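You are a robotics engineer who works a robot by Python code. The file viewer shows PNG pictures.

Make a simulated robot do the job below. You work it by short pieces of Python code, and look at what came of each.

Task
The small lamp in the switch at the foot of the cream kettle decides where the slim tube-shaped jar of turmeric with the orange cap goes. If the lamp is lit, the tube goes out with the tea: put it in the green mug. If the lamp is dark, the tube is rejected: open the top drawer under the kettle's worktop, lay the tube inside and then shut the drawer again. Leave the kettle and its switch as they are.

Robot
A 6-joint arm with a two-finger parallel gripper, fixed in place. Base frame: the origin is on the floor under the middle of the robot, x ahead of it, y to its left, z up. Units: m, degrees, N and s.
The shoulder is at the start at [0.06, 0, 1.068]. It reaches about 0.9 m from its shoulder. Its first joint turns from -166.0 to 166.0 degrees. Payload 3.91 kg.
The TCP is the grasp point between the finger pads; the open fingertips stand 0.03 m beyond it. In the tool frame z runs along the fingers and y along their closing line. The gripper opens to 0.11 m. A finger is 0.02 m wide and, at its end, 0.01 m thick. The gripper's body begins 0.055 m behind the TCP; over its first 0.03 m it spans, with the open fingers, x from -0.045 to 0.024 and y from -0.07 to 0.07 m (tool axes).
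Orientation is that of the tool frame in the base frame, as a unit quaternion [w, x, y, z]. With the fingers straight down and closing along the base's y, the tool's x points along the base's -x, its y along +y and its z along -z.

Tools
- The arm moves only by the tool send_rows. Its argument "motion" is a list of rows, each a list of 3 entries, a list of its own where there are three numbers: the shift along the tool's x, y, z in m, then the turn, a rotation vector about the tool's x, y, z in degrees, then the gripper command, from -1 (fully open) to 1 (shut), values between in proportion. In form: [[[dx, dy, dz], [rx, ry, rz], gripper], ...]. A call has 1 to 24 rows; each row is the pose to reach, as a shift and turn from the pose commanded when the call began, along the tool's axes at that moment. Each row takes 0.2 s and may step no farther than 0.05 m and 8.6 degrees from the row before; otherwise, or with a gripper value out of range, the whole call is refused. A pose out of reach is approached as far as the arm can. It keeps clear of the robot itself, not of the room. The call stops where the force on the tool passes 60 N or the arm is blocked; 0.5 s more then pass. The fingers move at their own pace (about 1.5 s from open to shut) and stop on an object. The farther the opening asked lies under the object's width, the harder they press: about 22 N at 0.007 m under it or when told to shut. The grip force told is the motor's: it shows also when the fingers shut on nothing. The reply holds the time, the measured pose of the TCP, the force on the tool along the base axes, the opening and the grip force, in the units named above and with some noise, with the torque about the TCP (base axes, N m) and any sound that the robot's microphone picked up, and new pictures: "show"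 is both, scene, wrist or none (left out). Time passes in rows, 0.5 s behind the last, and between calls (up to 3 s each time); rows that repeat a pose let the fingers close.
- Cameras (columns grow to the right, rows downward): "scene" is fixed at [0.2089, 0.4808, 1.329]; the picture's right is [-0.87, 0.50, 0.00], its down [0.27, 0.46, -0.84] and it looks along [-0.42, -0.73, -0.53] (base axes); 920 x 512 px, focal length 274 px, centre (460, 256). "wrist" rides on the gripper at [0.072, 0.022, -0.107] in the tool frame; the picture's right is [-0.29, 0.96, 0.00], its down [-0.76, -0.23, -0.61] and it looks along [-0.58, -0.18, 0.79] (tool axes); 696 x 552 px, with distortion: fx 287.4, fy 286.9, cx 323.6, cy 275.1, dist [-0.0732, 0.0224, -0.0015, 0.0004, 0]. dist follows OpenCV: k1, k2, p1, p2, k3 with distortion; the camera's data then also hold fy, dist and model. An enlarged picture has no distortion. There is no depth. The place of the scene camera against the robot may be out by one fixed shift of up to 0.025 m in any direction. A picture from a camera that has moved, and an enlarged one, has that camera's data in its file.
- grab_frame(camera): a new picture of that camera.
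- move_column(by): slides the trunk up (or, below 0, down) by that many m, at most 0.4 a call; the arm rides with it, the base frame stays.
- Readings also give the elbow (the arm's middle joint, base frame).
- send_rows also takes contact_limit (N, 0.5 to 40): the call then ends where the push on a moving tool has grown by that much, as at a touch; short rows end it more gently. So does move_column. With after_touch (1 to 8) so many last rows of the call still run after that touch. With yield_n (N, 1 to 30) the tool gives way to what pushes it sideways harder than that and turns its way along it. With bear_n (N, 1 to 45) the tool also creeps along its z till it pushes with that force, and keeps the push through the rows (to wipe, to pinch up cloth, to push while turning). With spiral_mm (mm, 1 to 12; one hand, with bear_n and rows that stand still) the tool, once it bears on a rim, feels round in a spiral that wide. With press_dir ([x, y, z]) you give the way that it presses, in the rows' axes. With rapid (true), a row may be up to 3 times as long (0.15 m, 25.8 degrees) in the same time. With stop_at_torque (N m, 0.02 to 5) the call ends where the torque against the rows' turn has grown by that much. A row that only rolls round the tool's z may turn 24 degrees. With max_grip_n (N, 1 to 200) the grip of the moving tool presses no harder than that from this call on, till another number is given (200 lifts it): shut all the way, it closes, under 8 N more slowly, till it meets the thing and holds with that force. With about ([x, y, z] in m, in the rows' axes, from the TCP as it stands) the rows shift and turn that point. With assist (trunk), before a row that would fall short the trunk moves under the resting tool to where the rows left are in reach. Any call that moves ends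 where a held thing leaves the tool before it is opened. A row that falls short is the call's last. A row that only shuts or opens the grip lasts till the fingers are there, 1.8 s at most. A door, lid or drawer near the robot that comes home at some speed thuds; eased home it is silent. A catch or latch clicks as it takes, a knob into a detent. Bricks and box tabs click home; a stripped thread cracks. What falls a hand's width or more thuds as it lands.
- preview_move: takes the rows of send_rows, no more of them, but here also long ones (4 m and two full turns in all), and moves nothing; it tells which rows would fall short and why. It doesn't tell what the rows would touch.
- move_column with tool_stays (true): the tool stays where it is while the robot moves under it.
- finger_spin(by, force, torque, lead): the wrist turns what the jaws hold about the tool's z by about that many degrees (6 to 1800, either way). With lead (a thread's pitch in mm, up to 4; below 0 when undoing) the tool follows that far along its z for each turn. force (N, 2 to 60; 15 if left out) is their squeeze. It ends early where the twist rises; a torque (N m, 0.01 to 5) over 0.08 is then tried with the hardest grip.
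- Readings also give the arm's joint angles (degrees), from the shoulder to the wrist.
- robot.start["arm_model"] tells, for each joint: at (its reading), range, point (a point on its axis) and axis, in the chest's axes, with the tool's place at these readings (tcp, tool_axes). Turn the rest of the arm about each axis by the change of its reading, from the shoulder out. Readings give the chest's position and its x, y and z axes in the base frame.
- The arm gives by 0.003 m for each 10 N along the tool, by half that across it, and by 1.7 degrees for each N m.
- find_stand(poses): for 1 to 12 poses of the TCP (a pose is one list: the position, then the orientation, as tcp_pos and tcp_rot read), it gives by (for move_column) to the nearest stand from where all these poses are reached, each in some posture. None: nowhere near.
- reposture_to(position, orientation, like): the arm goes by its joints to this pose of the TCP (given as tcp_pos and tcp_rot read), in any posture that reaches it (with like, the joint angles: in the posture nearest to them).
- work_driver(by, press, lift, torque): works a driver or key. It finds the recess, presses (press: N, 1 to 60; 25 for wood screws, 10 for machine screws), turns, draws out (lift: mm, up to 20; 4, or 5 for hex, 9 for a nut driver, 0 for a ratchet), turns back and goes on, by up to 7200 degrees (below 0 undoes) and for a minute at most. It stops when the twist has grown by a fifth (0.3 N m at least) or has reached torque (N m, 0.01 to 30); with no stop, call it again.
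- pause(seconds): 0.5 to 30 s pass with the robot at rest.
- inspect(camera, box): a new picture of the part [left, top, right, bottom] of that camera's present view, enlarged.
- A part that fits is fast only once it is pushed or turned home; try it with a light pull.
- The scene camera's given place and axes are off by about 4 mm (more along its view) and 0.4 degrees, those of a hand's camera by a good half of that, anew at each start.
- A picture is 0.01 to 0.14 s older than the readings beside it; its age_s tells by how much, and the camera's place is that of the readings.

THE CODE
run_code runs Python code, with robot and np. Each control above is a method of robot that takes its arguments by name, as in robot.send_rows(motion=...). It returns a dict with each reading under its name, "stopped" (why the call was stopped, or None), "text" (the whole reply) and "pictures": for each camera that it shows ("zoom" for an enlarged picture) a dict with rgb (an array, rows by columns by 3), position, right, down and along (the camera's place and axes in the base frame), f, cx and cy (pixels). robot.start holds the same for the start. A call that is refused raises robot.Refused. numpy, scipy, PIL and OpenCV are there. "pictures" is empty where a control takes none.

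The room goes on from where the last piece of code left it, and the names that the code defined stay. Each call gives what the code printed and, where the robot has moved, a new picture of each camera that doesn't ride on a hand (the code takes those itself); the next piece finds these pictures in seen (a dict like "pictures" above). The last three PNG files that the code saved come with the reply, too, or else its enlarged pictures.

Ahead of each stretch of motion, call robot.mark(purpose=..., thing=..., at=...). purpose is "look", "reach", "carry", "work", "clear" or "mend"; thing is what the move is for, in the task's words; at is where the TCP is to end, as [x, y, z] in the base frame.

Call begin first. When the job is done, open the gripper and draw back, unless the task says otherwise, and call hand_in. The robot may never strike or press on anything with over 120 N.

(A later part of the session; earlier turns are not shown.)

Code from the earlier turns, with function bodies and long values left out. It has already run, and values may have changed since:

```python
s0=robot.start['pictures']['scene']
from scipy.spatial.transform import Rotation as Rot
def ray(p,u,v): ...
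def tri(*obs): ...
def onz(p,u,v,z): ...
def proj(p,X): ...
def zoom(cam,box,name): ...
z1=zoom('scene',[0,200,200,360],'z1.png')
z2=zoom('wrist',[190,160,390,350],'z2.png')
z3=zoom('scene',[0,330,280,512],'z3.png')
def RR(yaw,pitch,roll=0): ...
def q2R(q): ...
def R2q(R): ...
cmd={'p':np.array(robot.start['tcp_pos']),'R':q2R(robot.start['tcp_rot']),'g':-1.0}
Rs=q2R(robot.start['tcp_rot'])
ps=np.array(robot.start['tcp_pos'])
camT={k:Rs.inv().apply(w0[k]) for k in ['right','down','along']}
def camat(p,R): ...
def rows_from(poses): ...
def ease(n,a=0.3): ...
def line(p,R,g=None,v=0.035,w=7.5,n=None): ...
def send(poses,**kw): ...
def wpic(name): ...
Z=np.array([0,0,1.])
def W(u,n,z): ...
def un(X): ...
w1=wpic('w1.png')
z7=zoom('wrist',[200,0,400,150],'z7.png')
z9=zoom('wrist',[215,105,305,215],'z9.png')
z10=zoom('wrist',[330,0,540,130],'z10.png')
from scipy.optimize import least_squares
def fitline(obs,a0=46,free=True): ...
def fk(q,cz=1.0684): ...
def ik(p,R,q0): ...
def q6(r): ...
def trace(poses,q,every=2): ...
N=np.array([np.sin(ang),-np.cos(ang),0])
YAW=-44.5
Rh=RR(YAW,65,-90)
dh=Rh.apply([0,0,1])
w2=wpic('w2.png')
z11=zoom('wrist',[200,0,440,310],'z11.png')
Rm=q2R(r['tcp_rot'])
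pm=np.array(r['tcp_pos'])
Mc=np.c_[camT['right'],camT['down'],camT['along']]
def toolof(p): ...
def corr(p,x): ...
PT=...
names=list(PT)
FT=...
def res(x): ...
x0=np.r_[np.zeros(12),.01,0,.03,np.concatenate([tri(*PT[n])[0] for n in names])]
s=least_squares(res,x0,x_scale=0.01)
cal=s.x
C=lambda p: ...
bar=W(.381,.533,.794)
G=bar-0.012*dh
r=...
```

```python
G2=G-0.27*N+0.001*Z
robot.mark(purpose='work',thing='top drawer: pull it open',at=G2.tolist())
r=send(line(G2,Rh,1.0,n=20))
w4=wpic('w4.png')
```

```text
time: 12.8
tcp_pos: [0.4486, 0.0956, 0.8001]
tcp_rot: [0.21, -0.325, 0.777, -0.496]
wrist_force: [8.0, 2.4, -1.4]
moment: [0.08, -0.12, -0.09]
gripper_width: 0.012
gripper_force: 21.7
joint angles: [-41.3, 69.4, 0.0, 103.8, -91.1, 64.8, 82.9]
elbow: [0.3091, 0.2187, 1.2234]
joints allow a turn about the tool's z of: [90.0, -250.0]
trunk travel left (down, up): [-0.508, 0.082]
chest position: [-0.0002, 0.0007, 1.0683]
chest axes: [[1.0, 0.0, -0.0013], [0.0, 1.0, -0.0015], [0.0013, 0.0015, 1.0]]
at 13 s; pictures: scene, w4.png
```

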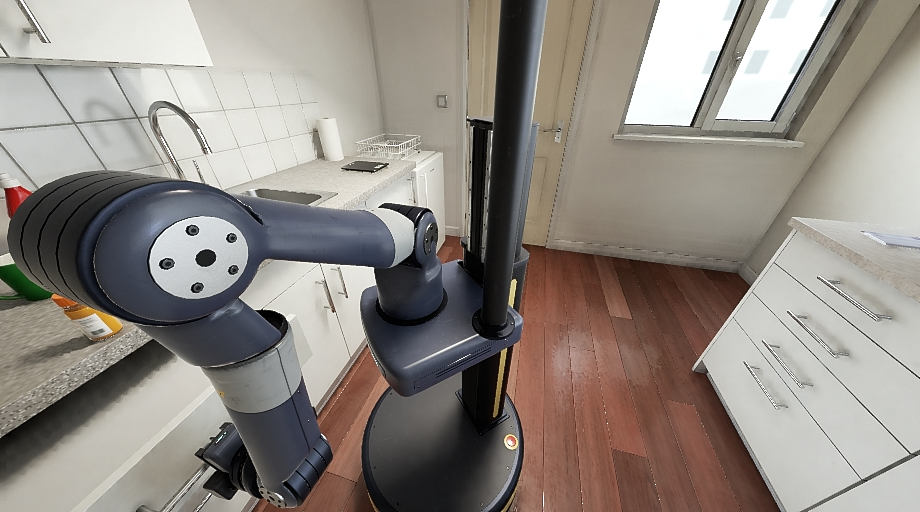

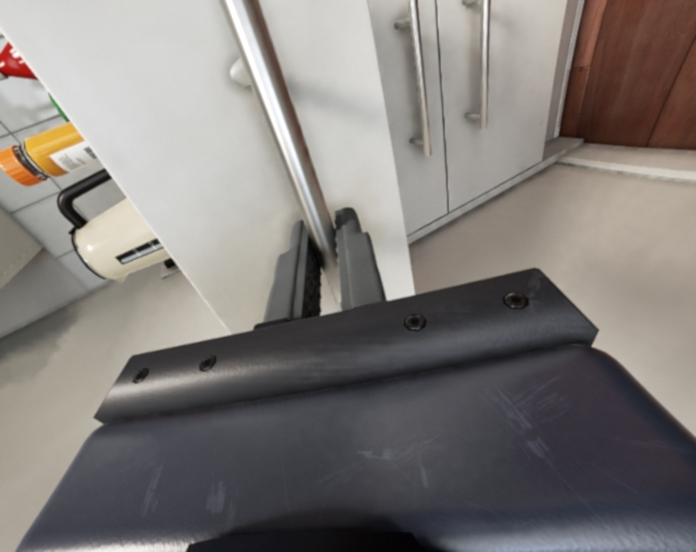

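```python
z12=zoom('wrist',[0,100,120,210],'z12.png')
from scipy.interpolate import CubicSpline, PchipInterpolator
def curve(wps,n,a=0.25):
    # wps: (t,p,R,g), t in (0,1]
    T=[0]+[w[0] for w in wps]
    Pp=PchipInterpolator(T,np.array([un(cmd['p'])]+[un(w[1]) for w in wps]))
    Rv=PchipInterpolator(T,np.array([np.zeros(3)]+[(cmd['R'].inv()*w[2]).as_rotvec() for w in wps]))
    Gg=PchipInterpolator(T,[cmd['g']]+[w[3] for w in wps])
    return [(W(*Pp(s)),cmd['R']*Rot.from_rotvec(Rv(s)),float(np.clip(Gg(s),-1,1))) for s in ease(n,a)]
def steps(ps_):
    a=[(cmd['p'],cmd['R'],0)]+ps_
    return max(np.linalg.norm(a[i+1][0]-a[i][0]) for i in range(len(ps_))),max(np.degrees((a[i][1].inv()*a[i+1][1]).magnitude()) for i in range(len(ps_)))
Rg=RR(YAW,75,0);dg=Rg.apply([0,0,1])
J=W(.2944,.5658,.955)
print(proj(C(z12),np.array([W(.2944,.5658,1.012),W(.2944,.5658,.909)])))
Pre=J-0.10*dg
g_save=cmd['g'];cmd['g']=0.27
path=curve([(0.16,W(.382,.212,.822),Rh,0.27),(0.42,W(.365,.215,.93),RR(YAW,68,-62),0.0),(0.68,W(.32,.32,.99),RR(YAW,72,-27),-0.35),(1,Pre,Rg,-0.45)],22)
cmd['g']=g_save
print(steps(path));q=trace(path,q6(r),1)
print(robot.preview_move(motion=rows_from(path))['text'])
```

```text
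z12.png (549, 696, 3) {'position': array([0.3227, 0.1196, 0.8255]), 'right': array([-0.0821,  0.4922, -0.8666]), 'down': array([0.2079, 0.8588, 0.4681]), 'along': array([ 0.9747, -0.1417, -0.1728]), 'f': 1336.7, 'cx': 1639.3, 'cy': 862.1, 'age_s': 0.044}
[[117.7862 333.6067]
 [588.3489 154.8983]]
(np.float64(0.03436363295491317), np.float64(8.360902134403617))
0 [-42.  69. 104. -90.  65.  83.] 0.0 tcp [0.381 0.248 0.801] wrist [0.38 0.06 0.89] elbow [0.37 0.06 1.22]
1 [-43.  69. 104. -89.  65.  82.] 0.0 tcp [0.381 0.241 0.802] wrist [0.38 0.05 0.89] elbow [0.37 0.05 1.23]
2 [-45.  69. 104. -87.  65.  82.] 0.0 tcp [0.382 0.23  0.805] wrist [0.38 0.04 0.89] elbow [0.37 0.04 1.23]
3 [-47.  68. 105. -85.  65.  81.] 0.0 tcp [0.382 0.218 0.812] wrist [0.38 0.03 0.9 ] elbow [0.37 0.03 1.24]
4 [-48.  66. 105. -83.  66.  80.] 0.0 tcp [0.382 0.212 0.822] wrist [0.38 0.03 0.91] elbow [0.36 0.03 1.24]
5 [-48.  63. 107. -83.  66.  81.] 0.0 tcp [0.381 0.212 0.839] wrist [0.38 0.03 0.92] elbow [0.35 0.03 1.26]
6 [-48.  59. 109. -82.  67.  85.] 0.0 tcp [0.378 0.213 0.864] wrist [0.38 0.03 0.95] elbow [0.34 0.03 1.28]
7 [-49.  54. 111. -81.  68.  90.] 0.0 tcp [0.373 0.213 0.892] wrist [0.37 0.03 0.97] elbow [0.32 0.03 1.31]
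8 [-49.  50. 113. -80.  69.  96.] 0.0 tcp [0.368 0.214 0.918] wrist [0.37 0.02 1.  ] elbow [0.3  0.03 1.33]
9 [-48.  47. 115. -80.  70. 101.] 0.0 tcp [0.362 0.217 0.937] wrist [0.36 0.03 1.01] elbow [0.28 0.03 1.34]
10 [-46.  43. 117. -82.  71. 108.] 0.0 tcp [0.353 0.232 0.955] wrist [0.35 0.04 1.03] elbow [0.27 0.04 1.35]
11 [-41.  40. 119. -87.  70. 115.] 0.0 tcp [0.342 0.258 0.972] wrist [0.34 0.06 1.04] elbow [0.25 0.06 1.37]
12 [-36.  38. 121. -92.  69. 123.] 0.0 tcp [0.33  0.288 0.984] wrist [0.33 0.09 1.05] elbow [0.24 0.08 1.37]
13 [-30.  37. 122. -98.  68. 130.] 0.0 tcp [0.321 0.316 0.99 ] wrist [0.32 0.12 1.05] elbow [0.23 0.1  1.38]
14 [ -25.   38.  121. -103.   66.  136.] 0.0 tcp [0.315 0.341 0.99 ] wrist [0.31 0.15 1.05] elbow [0.23 0.11 1.38]
15 [ -20.   38.  120. -108.   65.  142.] 0.0 tcp [0.309 0.367 0.99 ] wrist [0.31 0.17 1.05] elbow [0.22 0.13 1.37]
16 [ -15.   39.  119. -112.   64.  148.] 0.0 tcp [0.304 0.393 0.989] wrist [0.3  0.2  1.05] elbow [0.22 0.15 1.37]
17 [ -11.   40.  117. -117.   63.  152.] 0.0 tcp [0.3   0.417 0.987] wrist [0.3  0.22 1.04] elbow [0.22 0.16 1.37]
18 [  -8.   42.  115. -120.   62.  155.] 0.0 tcp [0.297 0.438 0.985] wrist [0.3  0.24 1.04] elbow [0.21 0.18 1.36]
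19 [  -6.   43.  114. -122.   61.  157.] 0.0 tcp [0.296 0.453 0.983] wrist [0.3  0.26 1.04] elbow [0.21 0.19 1.36]
20 [  -4.   43.  113. -123.   60.  159.] 0.0 tcp [0.295 0.464 0.982] wrist [0.29 0.27 1.04] elbow [0.21 0.19 1.35]
21 [  -3.   44.  112. -124.   60.  159.] 0.0 tcp [0.294 0.469 0.981] wrist [0.29 0.27 1.03] elbow [0.21 0.2  1.35]
every row is in reach
at 13 s; pictures: scene, z12.png
```

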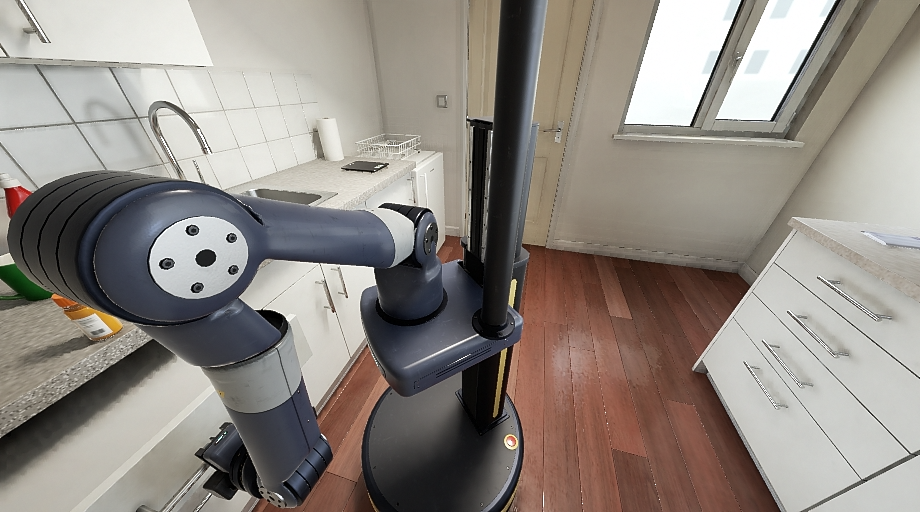

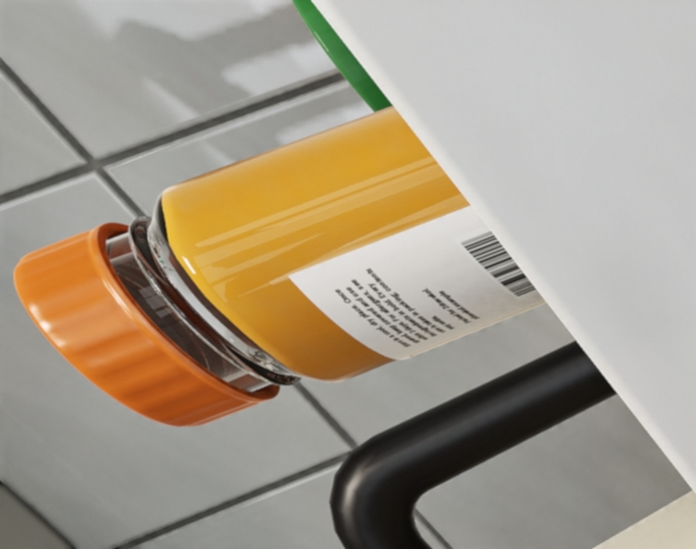

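```python
robot.mark(purpose='clear',thing='handle of the top drawer',at=G2.tolist())
r=send([(G2,Rh,0.27)])
assert r['gripper_width']>0.035
robot.mark(purpose='reach',thing='tube of turmeric with the orange cap',at=(J-0.016*dg).tolist())
r=send(path)
w5=wpic('w5.png')
```

```text
time: 14.6
tcp_pos: [0.4487, 0.0957, 0.8]
tcp_rot: [0.209, -0.325, 0.778, -0.496]
wrist_force: [-0.1, 0.2, -0.1]
mean force: [0.01, 0.15, -0.65]
moment: [0.02, -0.01, -0.01]
gripper_width: 0.0399
gripper_force: 0.0
joint angles: [-41.3, 69.4, 0.0, 103.7, -91.0, 64.7, 82.6]
elbow: [0.3061, 0.2182, 1.2242]
joints allow a turn about the tool's z of: [90.0, -250.0]
trunk travel left (down, up): [-0.508, 0.082]
chest position: [0.001, 0.0015, 1.0669]
chest axes: [[1.0, 0.0, -0.0007], [0.0, 1.0, -0.0012], [0.0007, 0.0012, 1.0]]
time: 19.5
tcp_pos: [0.5405, -0.1188, 0.9806]
tcp_rot: [0.564, 0.298, 0.734, -0.232]
wrist_force: [0.0, -0.1, -0.7]
moment: [0.0, 0.01, 0.01]
gripper_width: 0.0799
gripper_force: 0.0
joint angles: [-3.2, 43.5, 0.0, 112.3, -124.4, 59.9, 159.4]
elbow: [0.2903, 0.0129, 1.3543]
joints allow a turn about the tool's z of: [10.0, -330.0]
trunk travel left (down, up): [-0.508, 0.082]
chest position: [0.0016, 0.0, 1.0678]
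chest axes: [[1.0, 0.0, -0.0008], [0.0, 1.0, -0.0005], [0.0008, 0.0005, 1.0]]
at 19 s; pictures: scene, w5.png
```

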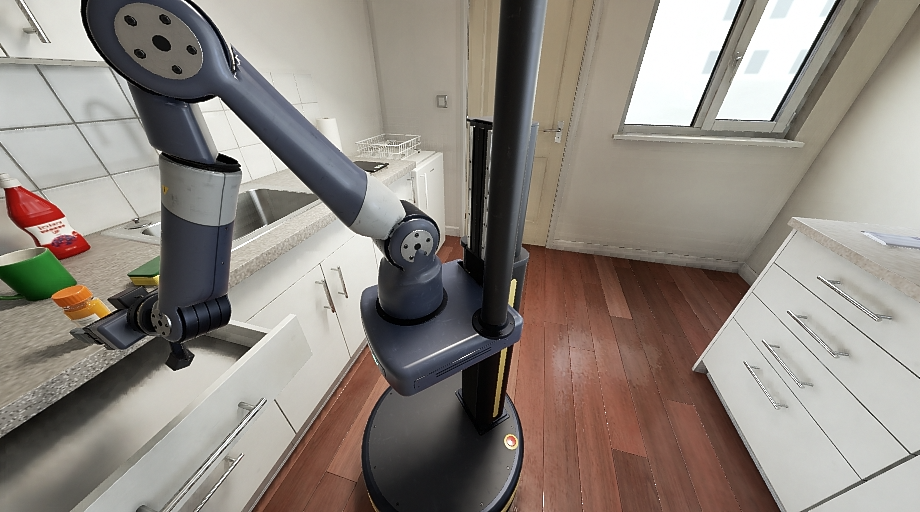

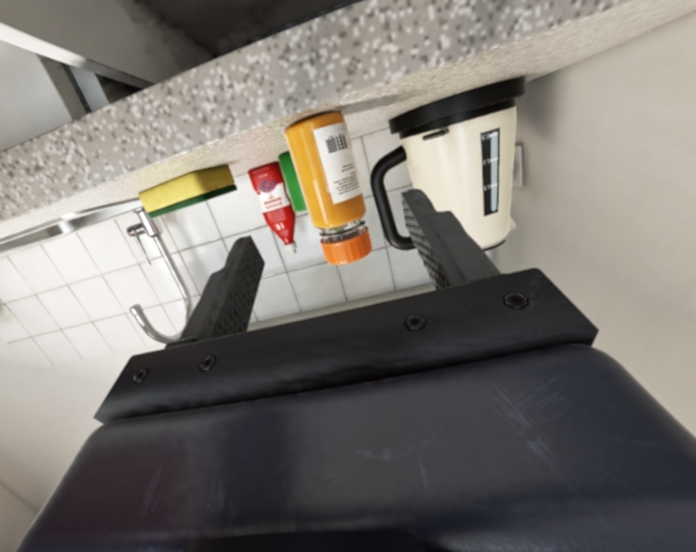

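```python
z13=zoom('wrist',[260,95,400,275],'z13.png')
z14=zoom('wrist',[400,105,470,160],'z14.png')
z15=zoom('scene',[0,300,330,512],'z15.png')
s5=seen['scene']
print(proj(C(z13),np.array([W(.2944,.5658,1.012),W(.2944,.5658,.909)])))
```

```text
z13.png (549, 696, 3) {'position': array([ 0.468 , -0.0185,  0.9392]), 'right': array([0.7229, 0.6334, 0.276 ]), 'down': array([-0.4387,  0.1121,  0.8916]), 'along': array([ 0.5338, -0.7656,  0.3589]), 'f': 851.3, 'cx': 328.5, 'cy': 549.3, 'age_s': 0.031}
z14.png (549, 696, 3) {'position': array([ 0.468 , -0.0185,  0.9392]), 'right': array([0.7229, 0.6334, 0.276 ]), 'down': array([-0.4387,  0.1121,  0.8916]), 'along': array([ 0.5338, -0.7656,  0.3589]), 'f': 2648.9, 'cx': -708.9, 'cy': 1626.3, 'age_s': 0.031}
z15.png (512, 920, 3) {'position': array([0.2089, 0.4808, 1.329 ]), 'right': array([-0.8652,  0.5014,  0.    ]), 'down': array([ 0.2681,  0.4627, -0.845 ]), 'along': array([-0.4237, -0.7311, -0.5348]), 'f': 663.0, 'cx': 1110.9, 'cy': -106.3, 'age_s': 0.032}
[[398.7609 489.1663]
 [285.7649  73.49  ]]
at 19 s; pictures: z13.png, z14.png, z15.png
```

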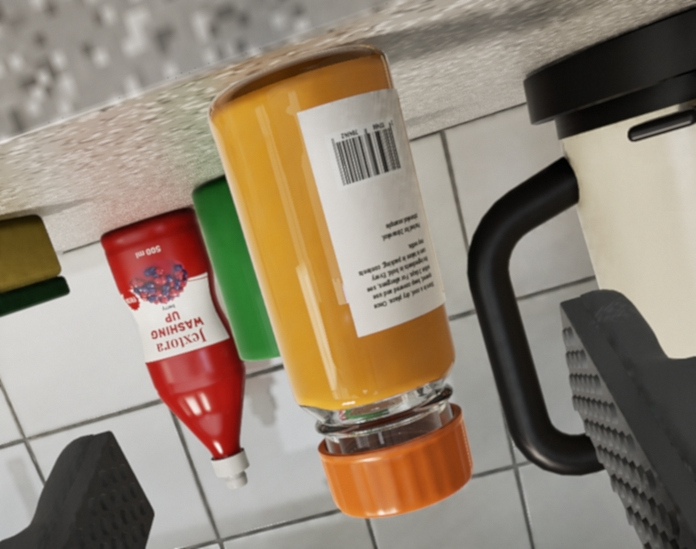

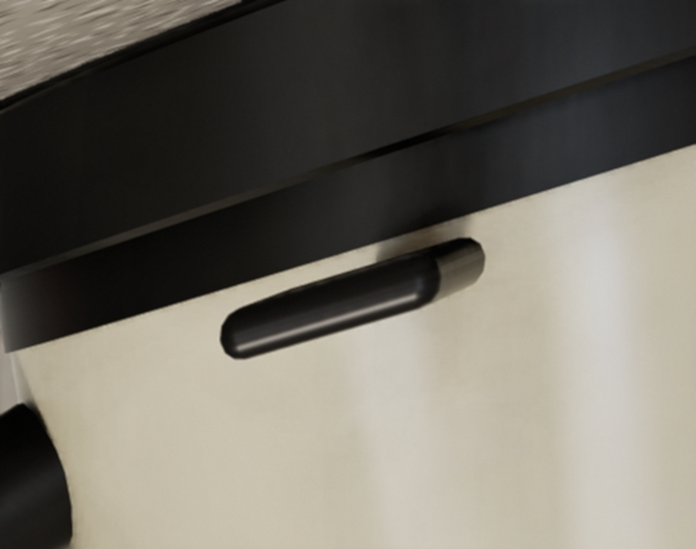

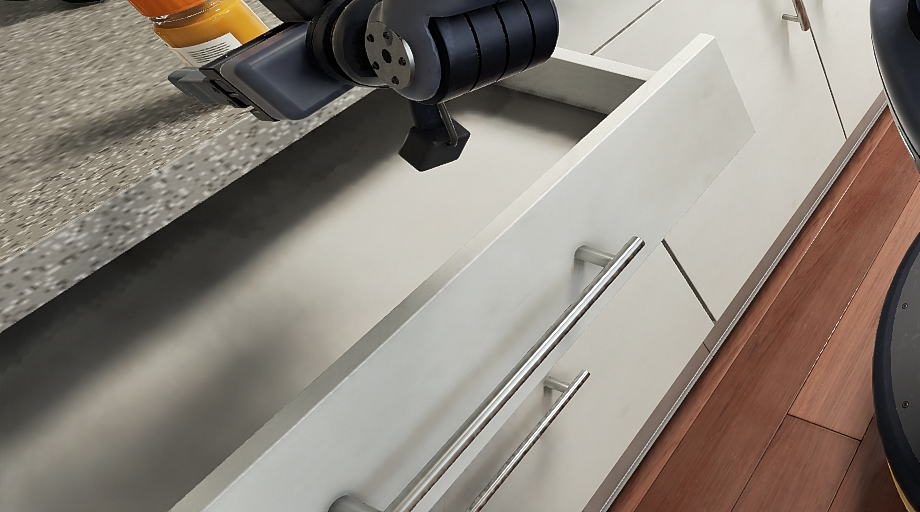

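```python
sil=[(z13,213,130),(z13,282,365),(z13,391,75),(z13,451,335),(z9,230,120),(z9,268,340),(z9,399,105),(z9,440,320),(z12,200,177),(z12,370,115),(z12,370,372),(z12,530,311)]
def rs(x):
    o=[]
    for p,u,v in sil:
        O,d=ray(C(p),u,v);m=np.cross(d,Z);m/=np.linalg.norm(m);o.append(abs((O-W(x[0],x[1],0))@m)-x[2])
    return o
s=least_squares(rs,[.2944,.5658,.019]);print(s.x,s.fun);jar=s.x
z16=zoom('wrist',[0,0,260,130],'z16.png')
def fitN(obs):
    def res(x):
        o=[]
        for p,c,r_ in obs:
            O,d=ray(C(p),c,r_);m=np.cross(d,N);m/=np.linalg.norm(m);o.append((O-W(x[0],.45,x[1]))@m)
        return o
    s=least_squares(res,[.15,.8]);return s.x,s.fun
print('side top',fitN([(z15,555,57),(z15,640,80),(w5,0,22),(w5,155,83)]))
print('floor',fitN([(z15,500,86),(z15,605,114),(w5,140,0),(w5,215,56)]))
def onn(p,u,v,n):
    o,d=ray(C(p),u,v);return un(o+d*(n-o@N)/(d@N))
print('front top',onn(z15,714,36,.302),onn(z15,250,470,.302),'handle',onn(z15,638,241,.264))
print('front inner top',un(onz(C(z15),700,34,.865)),un(onz(C(z15),300,390,.865)))
```

```text
[0.2959 0.5679 0.0216] [-0.0002  0.0005 -0.0002 -0.0002 -0.0001 -0.     -0.0001 -0.0003 -0.0001
 -0.0001  0.0002  0.0006]
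z16.png (549, 696, 3) {'position': array([ 0.468 , -0.0185,  0.9392]), 'right': array([0.7229, 0.6334, 0.276 ]), 'down': array([-0.4387,  0.1121,  0.8916]), 'along': array([ 0.5338, -0.7656,  0.3589]), 'f': 716.5, 'cx': 857.6, 'cy': 780.0, 'age_s': 0.031}
side top (array([0.1693, 0.8349]), array([ 0.0014, -0.0014, -0.0001,  0.    ]))
floor (array([0.1667, 0.7574]), array([ 0.0008, -0.0008,  0.0001, -0.0001]))
front top [0.1249 0.302  0.8615] [0.468  0.302  0.8616] handle [0.2831 0.264  0.7905]
front inner top [0.1288 0.3133 0.865 ] [0.4349 0.3186 0.865 ]
at 19 s; pictures: z16.png
```

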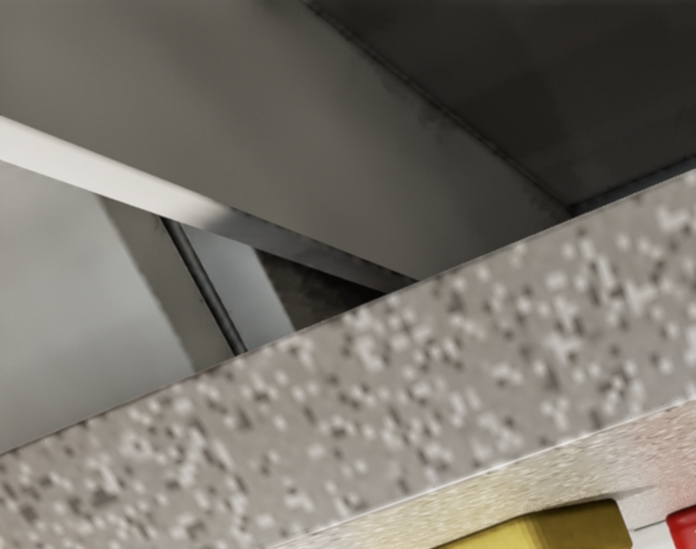

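```python
J=W(jar[0],jar[1],.955)
GJ=J-0.014*dg
robot.mark(purpose='reach',thing='tube of turmeric with the orange cap',at=GJ.tolist())
r=send(line(GJ,Rg,-0.25,v=0.022))
if not r['stopped'] and np.linalg.norm(r['wrist_force'])<4:
    r=send([(GJ,Rg,1.0)])
w6=wpic('w6.png')
def hold(u,n,z,pit):
    R=RR(YAW,pit,0);return W(u,n,z)-0.014*R.apply([0,0,1]),R
carry=curve([(0.13,*hold(jar[0],.562,.985,73),1),(0.45,*hold(.315,.46,.99,35),1),(0.75,*hold(.335,.41,.915,-2),1),(1,*hold(.34,.405,.825,-15),1)],24,a=0.2)
print(steps(carry));q=trace(carry,q6(r),1)
print(robot.preview_move(motion=rows_from(carry))['text'])
```

```text
time: 21.1
tcp_pos: [0.6034, -0.1776, 0.9586]
tcp_rot: [0.563, 0.298, 0.736, -0.229]
wrist_force: [0.1, 0.1, -1.3]
moment: [-0.01, 0.01, 0.02]
gripper_width: 0.0699
gripper_force: 0.0
joint angles: [5.7, 51.1, 0.0, 99.7, -131.4, 53.5, 157.7]
elbow: [0.3252, -0.0276, 1.3233]
joints allow a turn about the tool's z of: [10.0, -330.0]
trunk travel left (down, up): [-0.508, 0.082]
chest position: [0.0018, -0.0002, 1.0678]
chest axes: [[1.0, 0.0, -0.0009], [0.0, 1.0, -0.0003], [0.0009, 0.0003, 1.0]]
time: 22.2
tcp_pos: [0.6025, -0.179, 0.9593]
tcp_rot: [0.564, 0.298, 0.735, -0.23]
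wrist_force: [1.6, 0.5, 2.3]
mean force: [0.1, -0.45, 1.25]
moment: [0.05, -0.03, -0.01]
gripper_width: 0.0419
gripper_force: 21.8
joint angles: [5.7, 51.1, 0.0, 99.6, -131.4, 53.5, 157.6]
elbow: [0.3252, -0.0276, 1.3233]
joints allow a turn about the tool's z of: [10.0, -330.0]
trunk travel left (down, up): [-0.508, 0.082]
chest position: [0.0018, -0.0002, 1.0678]
chest axes: [[1.0, 0.0, -0.0009], [0.0, 1.0, -0.0003], [0.0009, 0.0003, 1.0]]
(np.float64(0.019649409856616184), np.float64(7.378314042567682))
0 [   5.   51.   99. -131.   53.  157.] 0.0 tcp [0.296 0.554 0.962] wrist [0.3  0.36 1.01] elbow [0.21 0.25 1.32]
1 [   5.   50.  100. -130.   53.  156.] 0.0 tcp [0.296 0.554 0.968] wrist [0.3  0.36 1.02] elbow [0.2  0.24 1.33]
2 [   5.   48.  100. -129.   52.  155.] 0.0 tcp [0.296 0.553 0.976] wrist [0.3  0.36 1.03] elbow [0.2  0.24 1.33]
3 [   5.   46.  100. -128.   50.  153.] 0.0 tcp [0.296 0.55  0.986] wrist [0.3  0.35 1.04] elbow [0.2  0.23 1.34]
4 [   5.   45.  101. -126.   48.  151.] 0.0 tcp [0.296 0.546 0.991] wrist [0.3  0.35 1.05] elbow [0.19 0.22 1.35]
5 [   4.   42.  102. -121.   45.  147.] 0.0 tcp [0.298 0.535 0.994] wrist [0.3  0.34 1.07] elbow [0.19 0.21 1.36]
6 [   3.   39.  102. -112.   39.  139.] 0.0 tcp [0.3   0.519 0.997] wrist [0.3  0.34 1.09] elbow [0.18 0.2  1.37]
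7 [  2.  35. 103. -99.  35. 127.] 0.0 tcp [0.304 0.501 0.999] wrist [0.3  0.33 1.11] elbow [0.17 0.18 1.38]
8 [  1.  33. 102. -81.  31. 111.] 0.0 tcp [0.308 0.481 1.   ] wrist [0.31 0.33 1.14] elbow [0.16 0.17 1.39]
9 [  1.  31. 100. -61.  31.  93.] 0.0 tcp [0.312 0.464 1.001] wrist [0.31 0.33 1.15] elbow [0.15 0.16 1.4 ]
10 [  1.  30.  98. -45.  34.  78.] 0.0 tcp [0.315 0.452 1.001] wrist [0.31 0.33 1.17] elbow [0.15 0.15 1.4 ]
11 [  2.  30.  96. -33.  37.  66.] 0.0 tcp [0.318 0.442 0.998] wrist [0.32 0.34 1.18] elbow [0.15 0.16 1.4 ]
12 [  3.  31.  94. -22.  41.  57.] 0.0 tcp [0.322 0.433 0.989] wrist [0.32 0.36 1.18] elbow [0.15 0.16 1.4 ]
13 [  4.  33.  91. -14.  45.  50.] 0.0 tcp [0.326 0.425 0.976] wrist [0.33 0.37 1.17] elbow [0.16 0.18 1.39]
14 [ 5. 36. 89. -7. 49. 44.] 0.0 tcp [0.33  0.418 0.961] wrist [0.33 0.39 1.16] elbow [0.16 0.19 1.38]
15 [ 6. 39. 86. -2. 53. 40.] 0.0 tcp [0.333 0.413 0.945] wrist [0.33 0.4  1.15] elbow [0.17 0.2  1.37]
16 [ 6. 42. 84.  1. 55. 37.] 0.0 tcp [0.335 0.411 0.929] wrist [0.33 0.42 1.13] elbow [0.18 0.22 1.36]
17 [ 7. 45. 82.  4. 57. 35.] 0.0 tcp [0.336 0.41  0.914] wrist [0.34 0.43 1.12] elbow [0.19 0.23 1.35]
18 [ 8. 48. 80.  6. 58. 33.] 0.0 tcp [0.338 0.409 0.897] wrist [0.34 0.44 1.1 ] elbow [0.19 0.24 1.33]
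19 [ 8. 51. 79.  8. 59. 32.] 0.0 tcp [0.339 0.409 0.879] wrist [0.34 0.45 1.08] elbow [0.2  0.26 1.32]
20 [ 9. 54. 77.  9. 60. 31.] 0.0 tcp [0.34  0.409 0.863] wrist [0.34 0.46 1.06] elbow [0.2  0.27 1.31]
21 [ 9. 56. 77. 10. 60. 30.] 0.0 tcp [0.34  0.409 0.851] wrist [0.34 0.46 1.05] elbow [0.21 0.27 1.3 ]
22 [ 9. 57. 76. 10. 59. 30.] 0.0 tcp [0.34  0.409 0.843] wrist [0.34 0.46 1.04] elbow [0.21 0.28 1.29]
23 [ 9. 58. 76. 10. 59. 29.] 0.0 tcp [0.34  0.409 0.839] wrist [0.34 0.46 1.04] elbow [0.21 0.28 1.29]
every row is in reach
at 22 s; pictures: scene, w6.png
```

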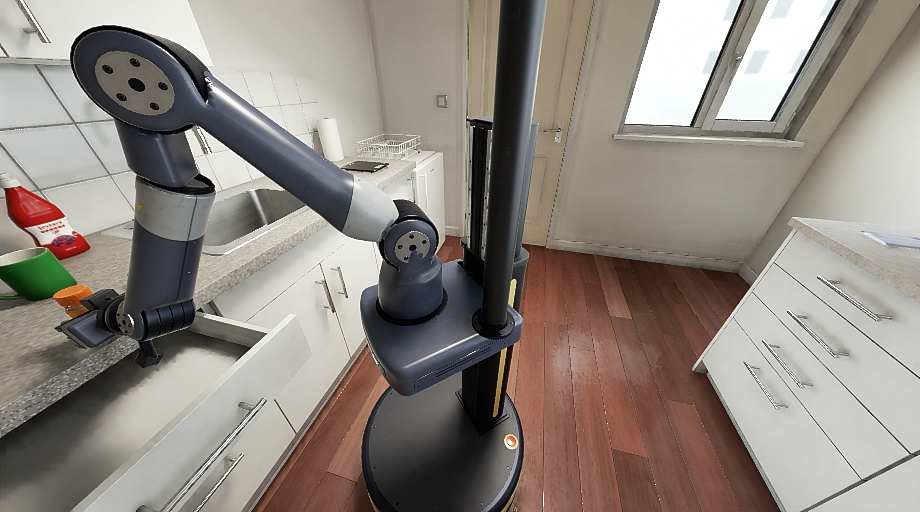

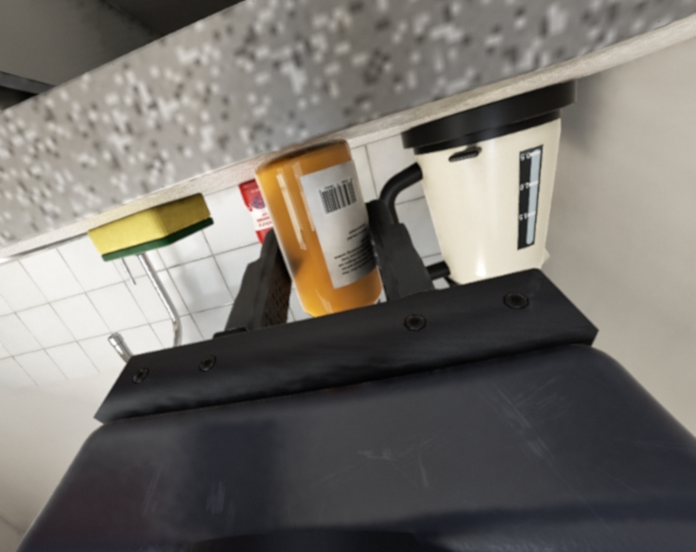

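```python
robot.mark(purpose='carry',thing='tube of turmeric: lay it in the top drawer',at=hold(.34,.405,.779,-15)[0].tolist())
r=send(carry)
w7=wpic('w7.png')
z17=zoom('scene',[0,300,330,512],'z17.png')
```

```text
time: 27.4
tcp_pos: [0.5305, -0.0447, 0.8374]
tcp_rot: [-0.119, 0.376, 0.918, 0.049]
wrist_force: [0.6, -0.2, -0.9]
moment: [0.02, -0.01, -0.01]
gripper_width: 0.0419
gripper_force: 21.7
joint angles: [9.3, 57.3, 0.0, 76.3, 10.0, 58.8, 29.1]
elbow: [0.3456, -0.0475, 1.2895]
joints allow a turn about the tool's z of: [140.0, -200.0]
trunk travel left (down, up): [-0.508, 0.082]
chest position: [0.002, -0.0003, 1.0678]
chest axes: [[1.0, 0.0, -0.0012], [0.0, 1.0, -0.0002], [0.0012, 0.0002, 1.0]]
z17.png (512, 920, 3) {'position': array([0.2089, 0.4808, 1.329 ]), 'right': array([-0.8652,  0.5014,  0.    ]), 'down': array([ 0.2681,  0.4627, -0.845 ]), 'along': array([-0.4237, -0.7311, -0.5348]), 'f': 663.0, 'cx': 1110.9, 'cy': -106.3, 'age_s': 0.037}
at 27 s; pictures: scene, w7.png, z17.png
```

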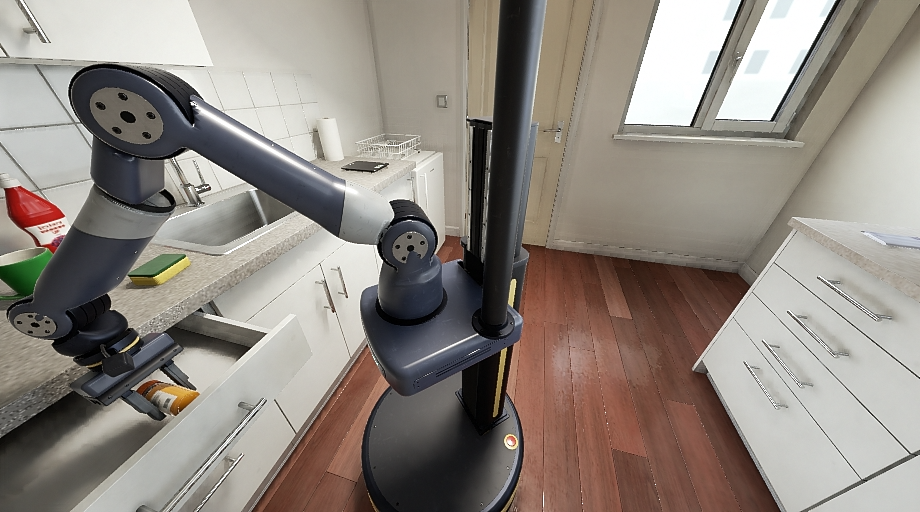

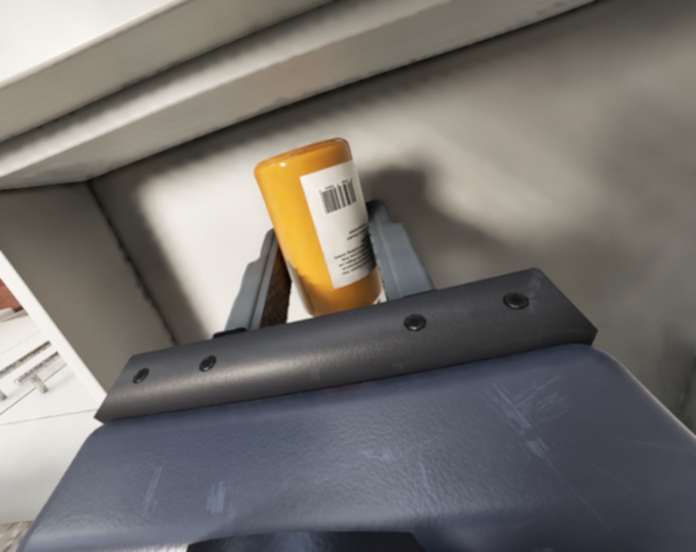

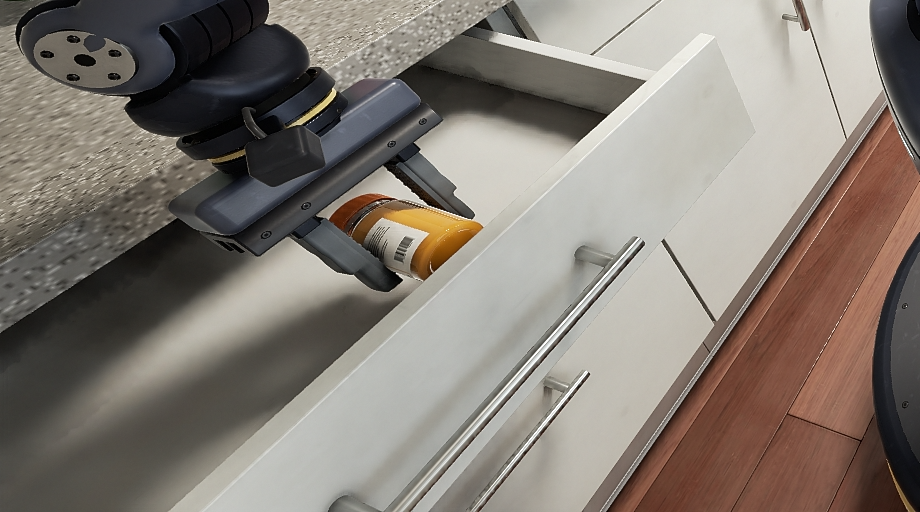

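```python
print('floor',fitN([(z17,420,66),(z17,605,114),(z16,305,5),(z16,570,208),(w7,90,182),(w7,175,340)]))
for z in [.745,.75,.757]:
    print(z,[un(onz(C(w7),*uv,z)) for uv in [(90,181),(330,90),(590,3)]])
print([un(onz(C(w7),*uv,.835)) for uv in [(20,187),(330,50)]])
```

```text
floor (array([0.162 , 0.7502]), array([ 0.0004, -0.0013,  0.0017,  0.0016, -0.0022, -0.0002]))
0.745 [array([0.1607, 0.3255, 0.745 ]), array([0.358 , 0.3258, 0.745 ]), array([0.5113, 0.3275, 0.745 ])]
0.75 [array([0.1654, 0.3265, 0.75  ]), array([0.358 , 0.3268, 0.75  ]), array([0.5077, 0.3284, 0.75  ])]
0.757 [array([0.1718, 0.3278, 0.757 ]), array([0.358 , 0.3281, 0.757 ]), array([0.5027, 0.3297, 0.757 ])]
[array([0.2069, 0.3343, 0.835 ]), array([0.3618, 0.3306, 0.835 ])]
at 27 s; pictures: none, as the robot has not moved
```

```python
zs=[.820,.812,.803,.795,.789,.785,.782,.779,.777,.775,.773,.771,.769,.767,.765,.763,.761]
r=send([(*hold(.34,.405,z,-15),1.0) for z in zs],contact_limit=3)
print(un(r['tcp_pos']))
w8=wpic('w8.png')
z18=zoom('scene',[0,300,330,512],'z18.png')
```

```text
time: 30.4
tcp_pos: [0.5293, -0.044, 0.7924]
tcp_rot: [-0.121, 0.376, 0.918, 0.05]
wrist_force: [0.1, -0.3, -1.6]
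moment: [0.01, 0.03, 0.01]
gripper_width: 0.0416
gripper_force: 21.7
joint angles: [9.3, 62.9, 0.0, 75.1, 10.6, 54.7, 28.1]
elbow: [0.3629, -0.049, 1.2609]
joints allow a turn about the tool's z of: [140.0, -200.0]
trunk travel left (down, up): [-0.509, 0.081]
chest position: [0.002, -0.0003, 1.0677]
chest axes: [[1.0, 0.0, -0.0011], [0.0, 1.0, -0.0002], [0.0011, 0.0002, 1.0]]
stopped in row 10: the force on the tool changed by as much as was asked; the commanded pose now lies on the row's line, as far along as the tool got
[0.3396 0.4084 0.7924]
z18.png (512, 920, 3) {'position': array([0.2089, 0.4808, 1.329 ]), 'right': array([-0.8652,  0.5014,  0.    ]), 'down': array([ 0.2681,  0.4627, -0.845 ]), 'along': array([-0.4237, -0.7311, -0.5348]), 'f': 663.0, 'cx': 1110.9, 'cy': -106.3, 'age_s': 0.028}
at 30 s; pictures: scene, w8.png, z18.png
```

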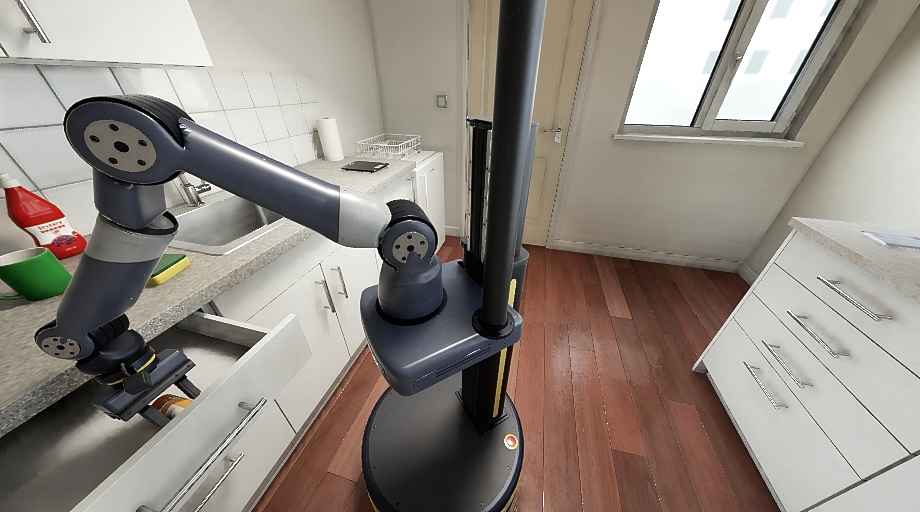

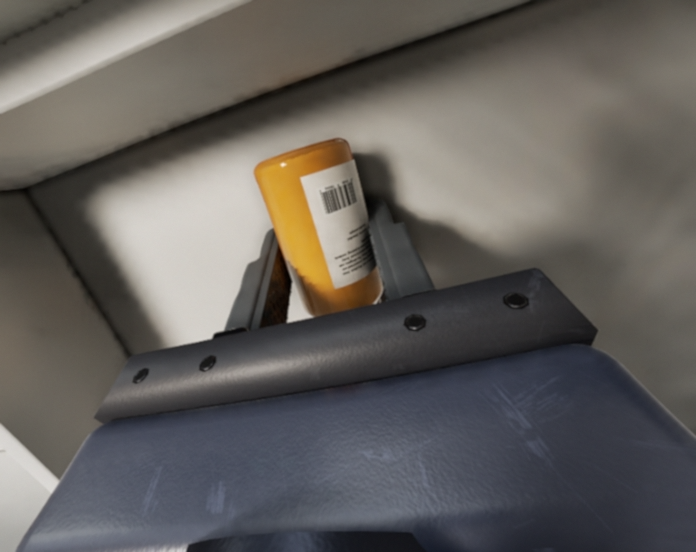

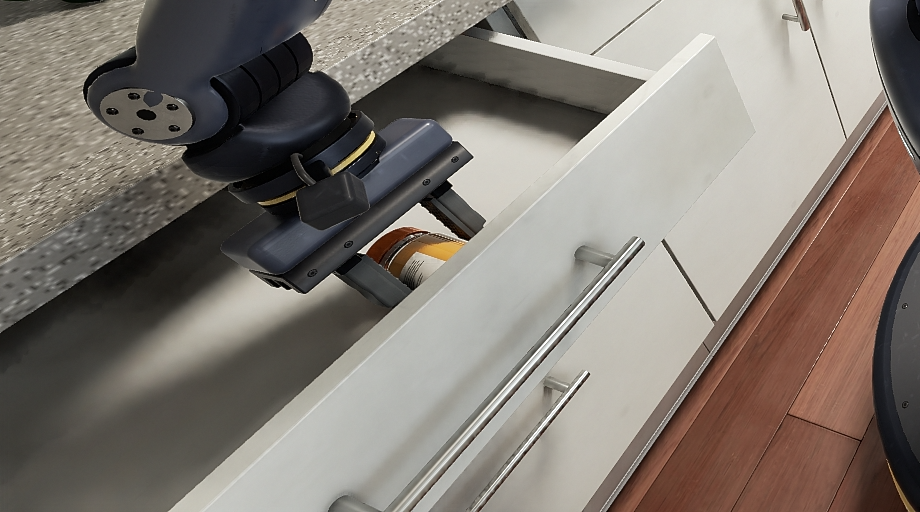

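```python
print('floor',fitN([(z17,420,66),(z17,605,114),(w7,90,182),(w7,175,340),(w8,26,190),(w8,126,353)]))
print('floor',fitN([(w7,90,182),(w7,175,340),(w8,26,190),(w8,126,353)]))
X,e=tri((C(w7),89,180),(C(w8),26,189));print(un(X),e)
z19=zoom('wrist',[220,110,470,320],'z19.png')
```

```text
floor (array([0.1662, 0.7553]), array([ 0.0015, -0.0002, -0.0026, -0.0006,  0.0001,  0.002 ]))
floor (array([0.1812, 0.7689]), array([-0.0009,  0.001 , -0.0009,  0.0008]))
[0.1798 0.3294 0.7661] [0.0006734086706661876, 0.0006734086706662137]
z19.png (549, 696, 3) {'position': array([ 0.5149, -0.    ,  0.9136]), 'right': array([ 0.8703,  0.4866, -0.0765]), 'down': array([ 0.4753, -0.7887,  0.3898]), 'along': array([ 0.1293, -0.3755, -0.9177]), 'f': 726.9, 'cx': 291.1, 'cy': 432.7, 'age_s': 0.027}
at 30 s; pictures: z19.png
```

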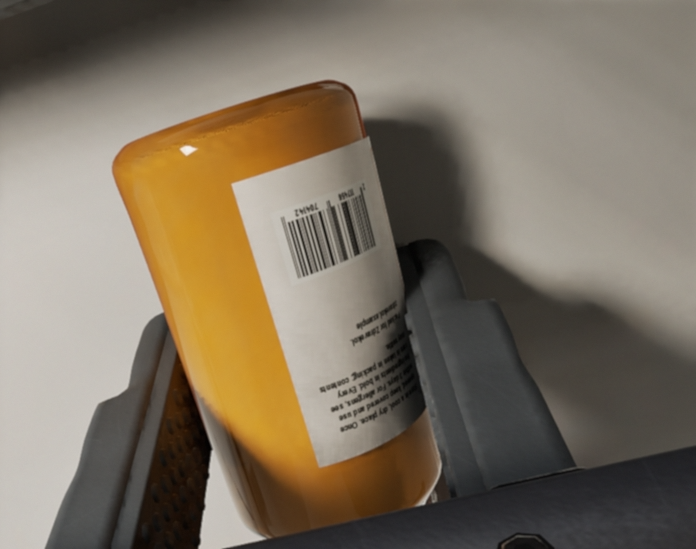

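```python
robot.mark(purpose='clear',thing='tube of turmeric in the top drawer',at=cmd['p'].tolist())
r=send([(cmd['p'],cmd['R'],-0.15)])
w9=wpic('w9.png')
G2=np.array([0.4487,0.0957,0.8002])
back=curve([(0.27,W(.345,.395,.925),RR(YAW,-3,-10),-0.15),(0.5,W(.365,.29,.965),RR(YAW,25,-42),0.05),(0.72,W(.378,.203,.905),RR(YAW,53,-75),0.27),(1,G2-0.052*dh,Rh,0.27)],24,a=0.15)
print(steps(back));q=trace(back,q6(r),1)
print(robot.preview_move(motion=rows_from(back))['text'])
```

```text
time: 30.9
tcp_pos: [0.5303, -0.0439, 0.793]
tcp_rot: [-0.121, 0.376, 0.918, 0.049]
wrist_force: [-0.7, 0.8, -0.8]
mean force: [0.11, -0.16, -0.02]
moment: [0.05, 0.0, -0.03]
gripper_width: 0.0636
gripper_force: 0.0
joint angles: [9.2, 63.0, 0.0, 74.9, 10.5, 54.9, 28.2]
elbow: [0.3659, -0.05, 1.2594]
joints allow a turn about the tool's z of: [140.0, -200.0]
trunk travel left (down, up): [-0.509, 0.081]
chest position: [0.002, -0.0002, 1.0678]
chest axes: [[1.0, 0.0, -0.0011], [0.0, 1.0, -0.0002], [0.0011, 0.0002, 1.0]]
(np.float64(0.028298527375381494), np.float64(10.732453754914335))
0 [ 9. 62. 75. 10. 55. 29.] 0.0 tcp [0.34  0.408 0.8  ] wrist [0.34 0.46 1.  ] elbow [0.22 0.29 1.27]
1 [ 9. 60. 76. 10. 56. 29.] 0.0 tcp [0.34  0.408 0.816] wrist [0.34 0.46 1.01] elbow [0.22 0.29 1.28]
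2 [ 9. 57. 77.  9. 57. 29.] 0.0 tcp [0.34  0.407 0.839] wrist [0.34 0.46 1.04] elbow [0.21 0.28 1.29]
3 [ 8. 53. 79.  8. 58. 29.] 0.0 tcp [0.341 0.405 0.865] wrist [0.34 0.45 1.07] elbow [0.2  0.26 1.31]
4 [ 7. 49. 81.  6. 58. 29.] 0.0 tcp [0.342 0.403 0.889] wrist [0.34 0.44 1.09] elbow [0.2  0.25 1.33]
5 [ 6. 46. 82.  5. 57. 29.] 0.0 tcp [0.343 0.4   0.908] wrist [0.34 0.42 1.11] elbow [0.19 0.23 1.34]
6 [ 5. 43. 84.  3. 55. 29.] 0.0 tcp [0.345 0.396 0.923] wrist [0.34 0.41 1.13] elbow [0.19 0.22 1.36]
7 [ 3. 40. 88. -0. 52. 29.] 0.0 tcp [0.347 0.386 0.935] wrist [0.35 0.38 1.14] elbow [0.18 0.2  1.37]
8 [-1. 36. 92. -6. 48. 30.] 0.0 tcp [0.351 0.366 0.947] wrist [0.35 0.35 1.15] elbow [0.18 0.17 1.38]
9 [ -7.  32.  98. -15.  44.  34.] 0.0 tcp [0.356 0.341 0.956] wrist [0.36 0.3  1.16] elbow [0.17 0.15 1.39]
10 [-13.  29. 103. -25.  41.  41.] 0.0 tcp [0.361 0.313 0.963] wrist [0.36 0.25 1.16] elbow [0.17 0.12 1.4 ]
11 [-19.  27. 107. -36.  40.  48.] 0.0 tcp [0.365 0.29  0.965] wrist [0.36 0.2  1.15] elbow [0.17 0.11 1.41]
12 [-26.  28. 110. -47.  41.  57.] 0.0 tcp [0.368 0.267 0.96 ] wrist [0.37 0.16 1.14] elbow [0.18 0.09 1.4 ]
13 [-33.  31. 112. -58.  45.  66.] 0.0 tcp [0.372 0.242 0.948] wrist [0.37 0.12 1.11] elbow [0.2  0.08 1.4 ]
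14 [-40.  36. 113. -66.  50.  73.] 0.0 tcp [0.375 0.22  0.931] wrist [0.38 0.08 1.08] elbow [0.23 0.06 1.38]
15 [-45.  42. 113. -71.  55.  76.] 0.0 tcp [0.377 0.206 0.915] wrist [0.38 0.05 1.04] elbow [0.26 0.05 1.36]
16 [-47.  46. 112. -74.  57.  77.] 0.0 tcp [0.378 0.203 0.9  ] wrist [0.38 0.04 1.02] elbow [0.28 0.04 1.34]
17 [-47.  50. 111. -76.  59.  78.] 0.0 tcp [0.38  0.203 0.887] wrist [0.38 0.03 1.  ] elbow [0.3  0.03 1.33]
18 [-48.  54. 110. -78.  61.  79.] 0.0 tcp [0.381 0.203 0.873] wrist [0.38 0.03 0.98] elbow [0.32 0.03 1.31]
19 [-49.  57. 109. -80.  63.  79.] 0.0 tcp [0.382 0.204 0.859] wrist [0.38 0.02 0.96] elbow [0.33 0.03 1.29]
20 [-49.  61. 108. -81.  65.  79.] 0.0 tcp [0.382 0.204 0.845] wrist [0.38 0.02 0.94] elbow [0.34 0.02 1.27]
21 [-49.  63. 106. -82.  65.  80.] 0.0 tcp [0.383 0.205 0.833] wrist [0.38 0.02 0.92] elbow [0.35 0.02 1.26]
22 [-49.  65. 106. -82.  66.  80.] 0.0 tcp [0.383 0.206 0.826] wrist [0.38 0.02 0.91] elbow [0.36 0.02 1.25]
23 [-49.  66. 105. -82.  66.  80.] 0.0 tcp [0.383 0.206 0.822] wrist [0.38 0.02 0.91] elbow [0.36 0.02 1.25]
every row is in reach
at 31 s; pictures: scene, w9.png
```

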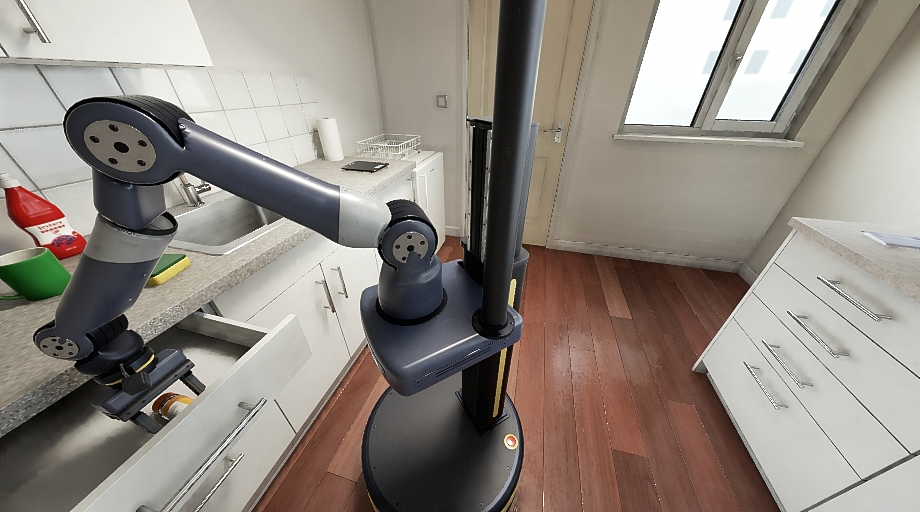

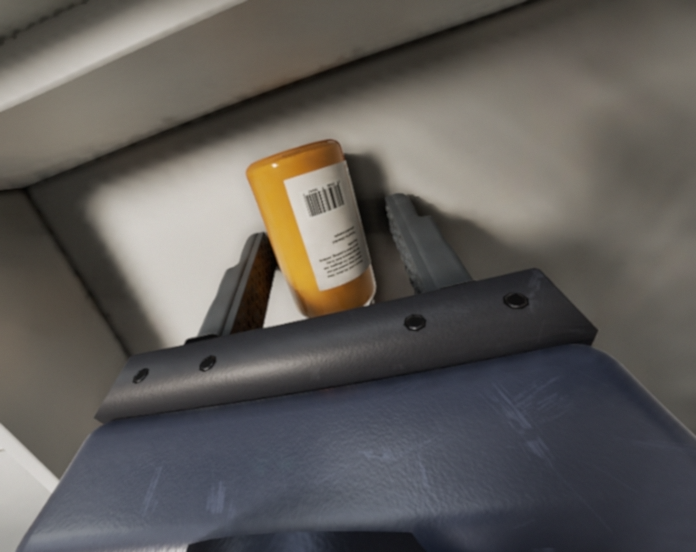

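```python
back=curve([(0.10,W(.34,.407,.845),RR(YAW,-13,-2),-0.15),(0.27,W(.345,.392,.93),RR(YAW,1,-17),-0.15),(0.5,W(.365,.29,.965),RR(YAW,25,-43),0.05),(0.72,W(.378,.203,.905),RR(YAW,48,-69),0.27),(1,G2-0.052*dh,Rh,0.27)],24,a=0.15)
print(steps(back));assert steps(back)[1]<8.55
robot.mark(purpose='reach',thing='handle of the top drawer',at=G2.tolist())
r=send(back)
w10=wpic('w10.png')
z20=zoom('scene',[0,300,330,512],'z20.png')
print(proj(C(w10),np.array([W(.283,.264,.795),W(.482,.264,.795),W(.383,.264,.795)])))
```

```text
(np.float64(0.027900205050876113), np.float64(8.109305920033973))
time: 36.3
tcp_pos: [0.4151, 0.128, 0.8228]
tcp_rot: [0.208, -0.329, 0.777, -0.495]
wrist_force: [-0.3, 0.3, -0.5]
moment: [0.05, -0.01, -0.02]
gripper_width: 0.0395
gripper_force: 0.1
joint angles: [-49.3, 65.7, 0.0, 105.7, -82.4, 65.8, 80.4]
elbow: [0.2687, 0.2446, 1.2436]
joints allow a turn about the tool's z of: [90.0, -250.0]
trunk travel left (down, up): [-0.509, 0.081]
chest position: [0.0006, 0.001, 1.0679]
chest axes: [[1.0, 0.0, -0.0005], [0.0, 1.0, -0.0013], [0.0005, 0.0013, 1.0]]
z20.png (512, 920, 3) {'position': array([0.2089, 0.4808, 1.329 ]), 'right': array([-0.8652,  0.5014,  0.    ]), 'down': array([ 0.2681,  0.4627, -0.845 ]), 'along': array([-0.4237, -0.7311, -0.5348]), 'f': 663.0, 'cx': 1110.9, 'cy': -106.3, 'age_s': 0.025}
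[[265.4461   9.1894]
 [361.0318 311.781 ]
 [327.7109 205.307 ]]
at 36 s; pictures: scene, w10.png, z20.png
```

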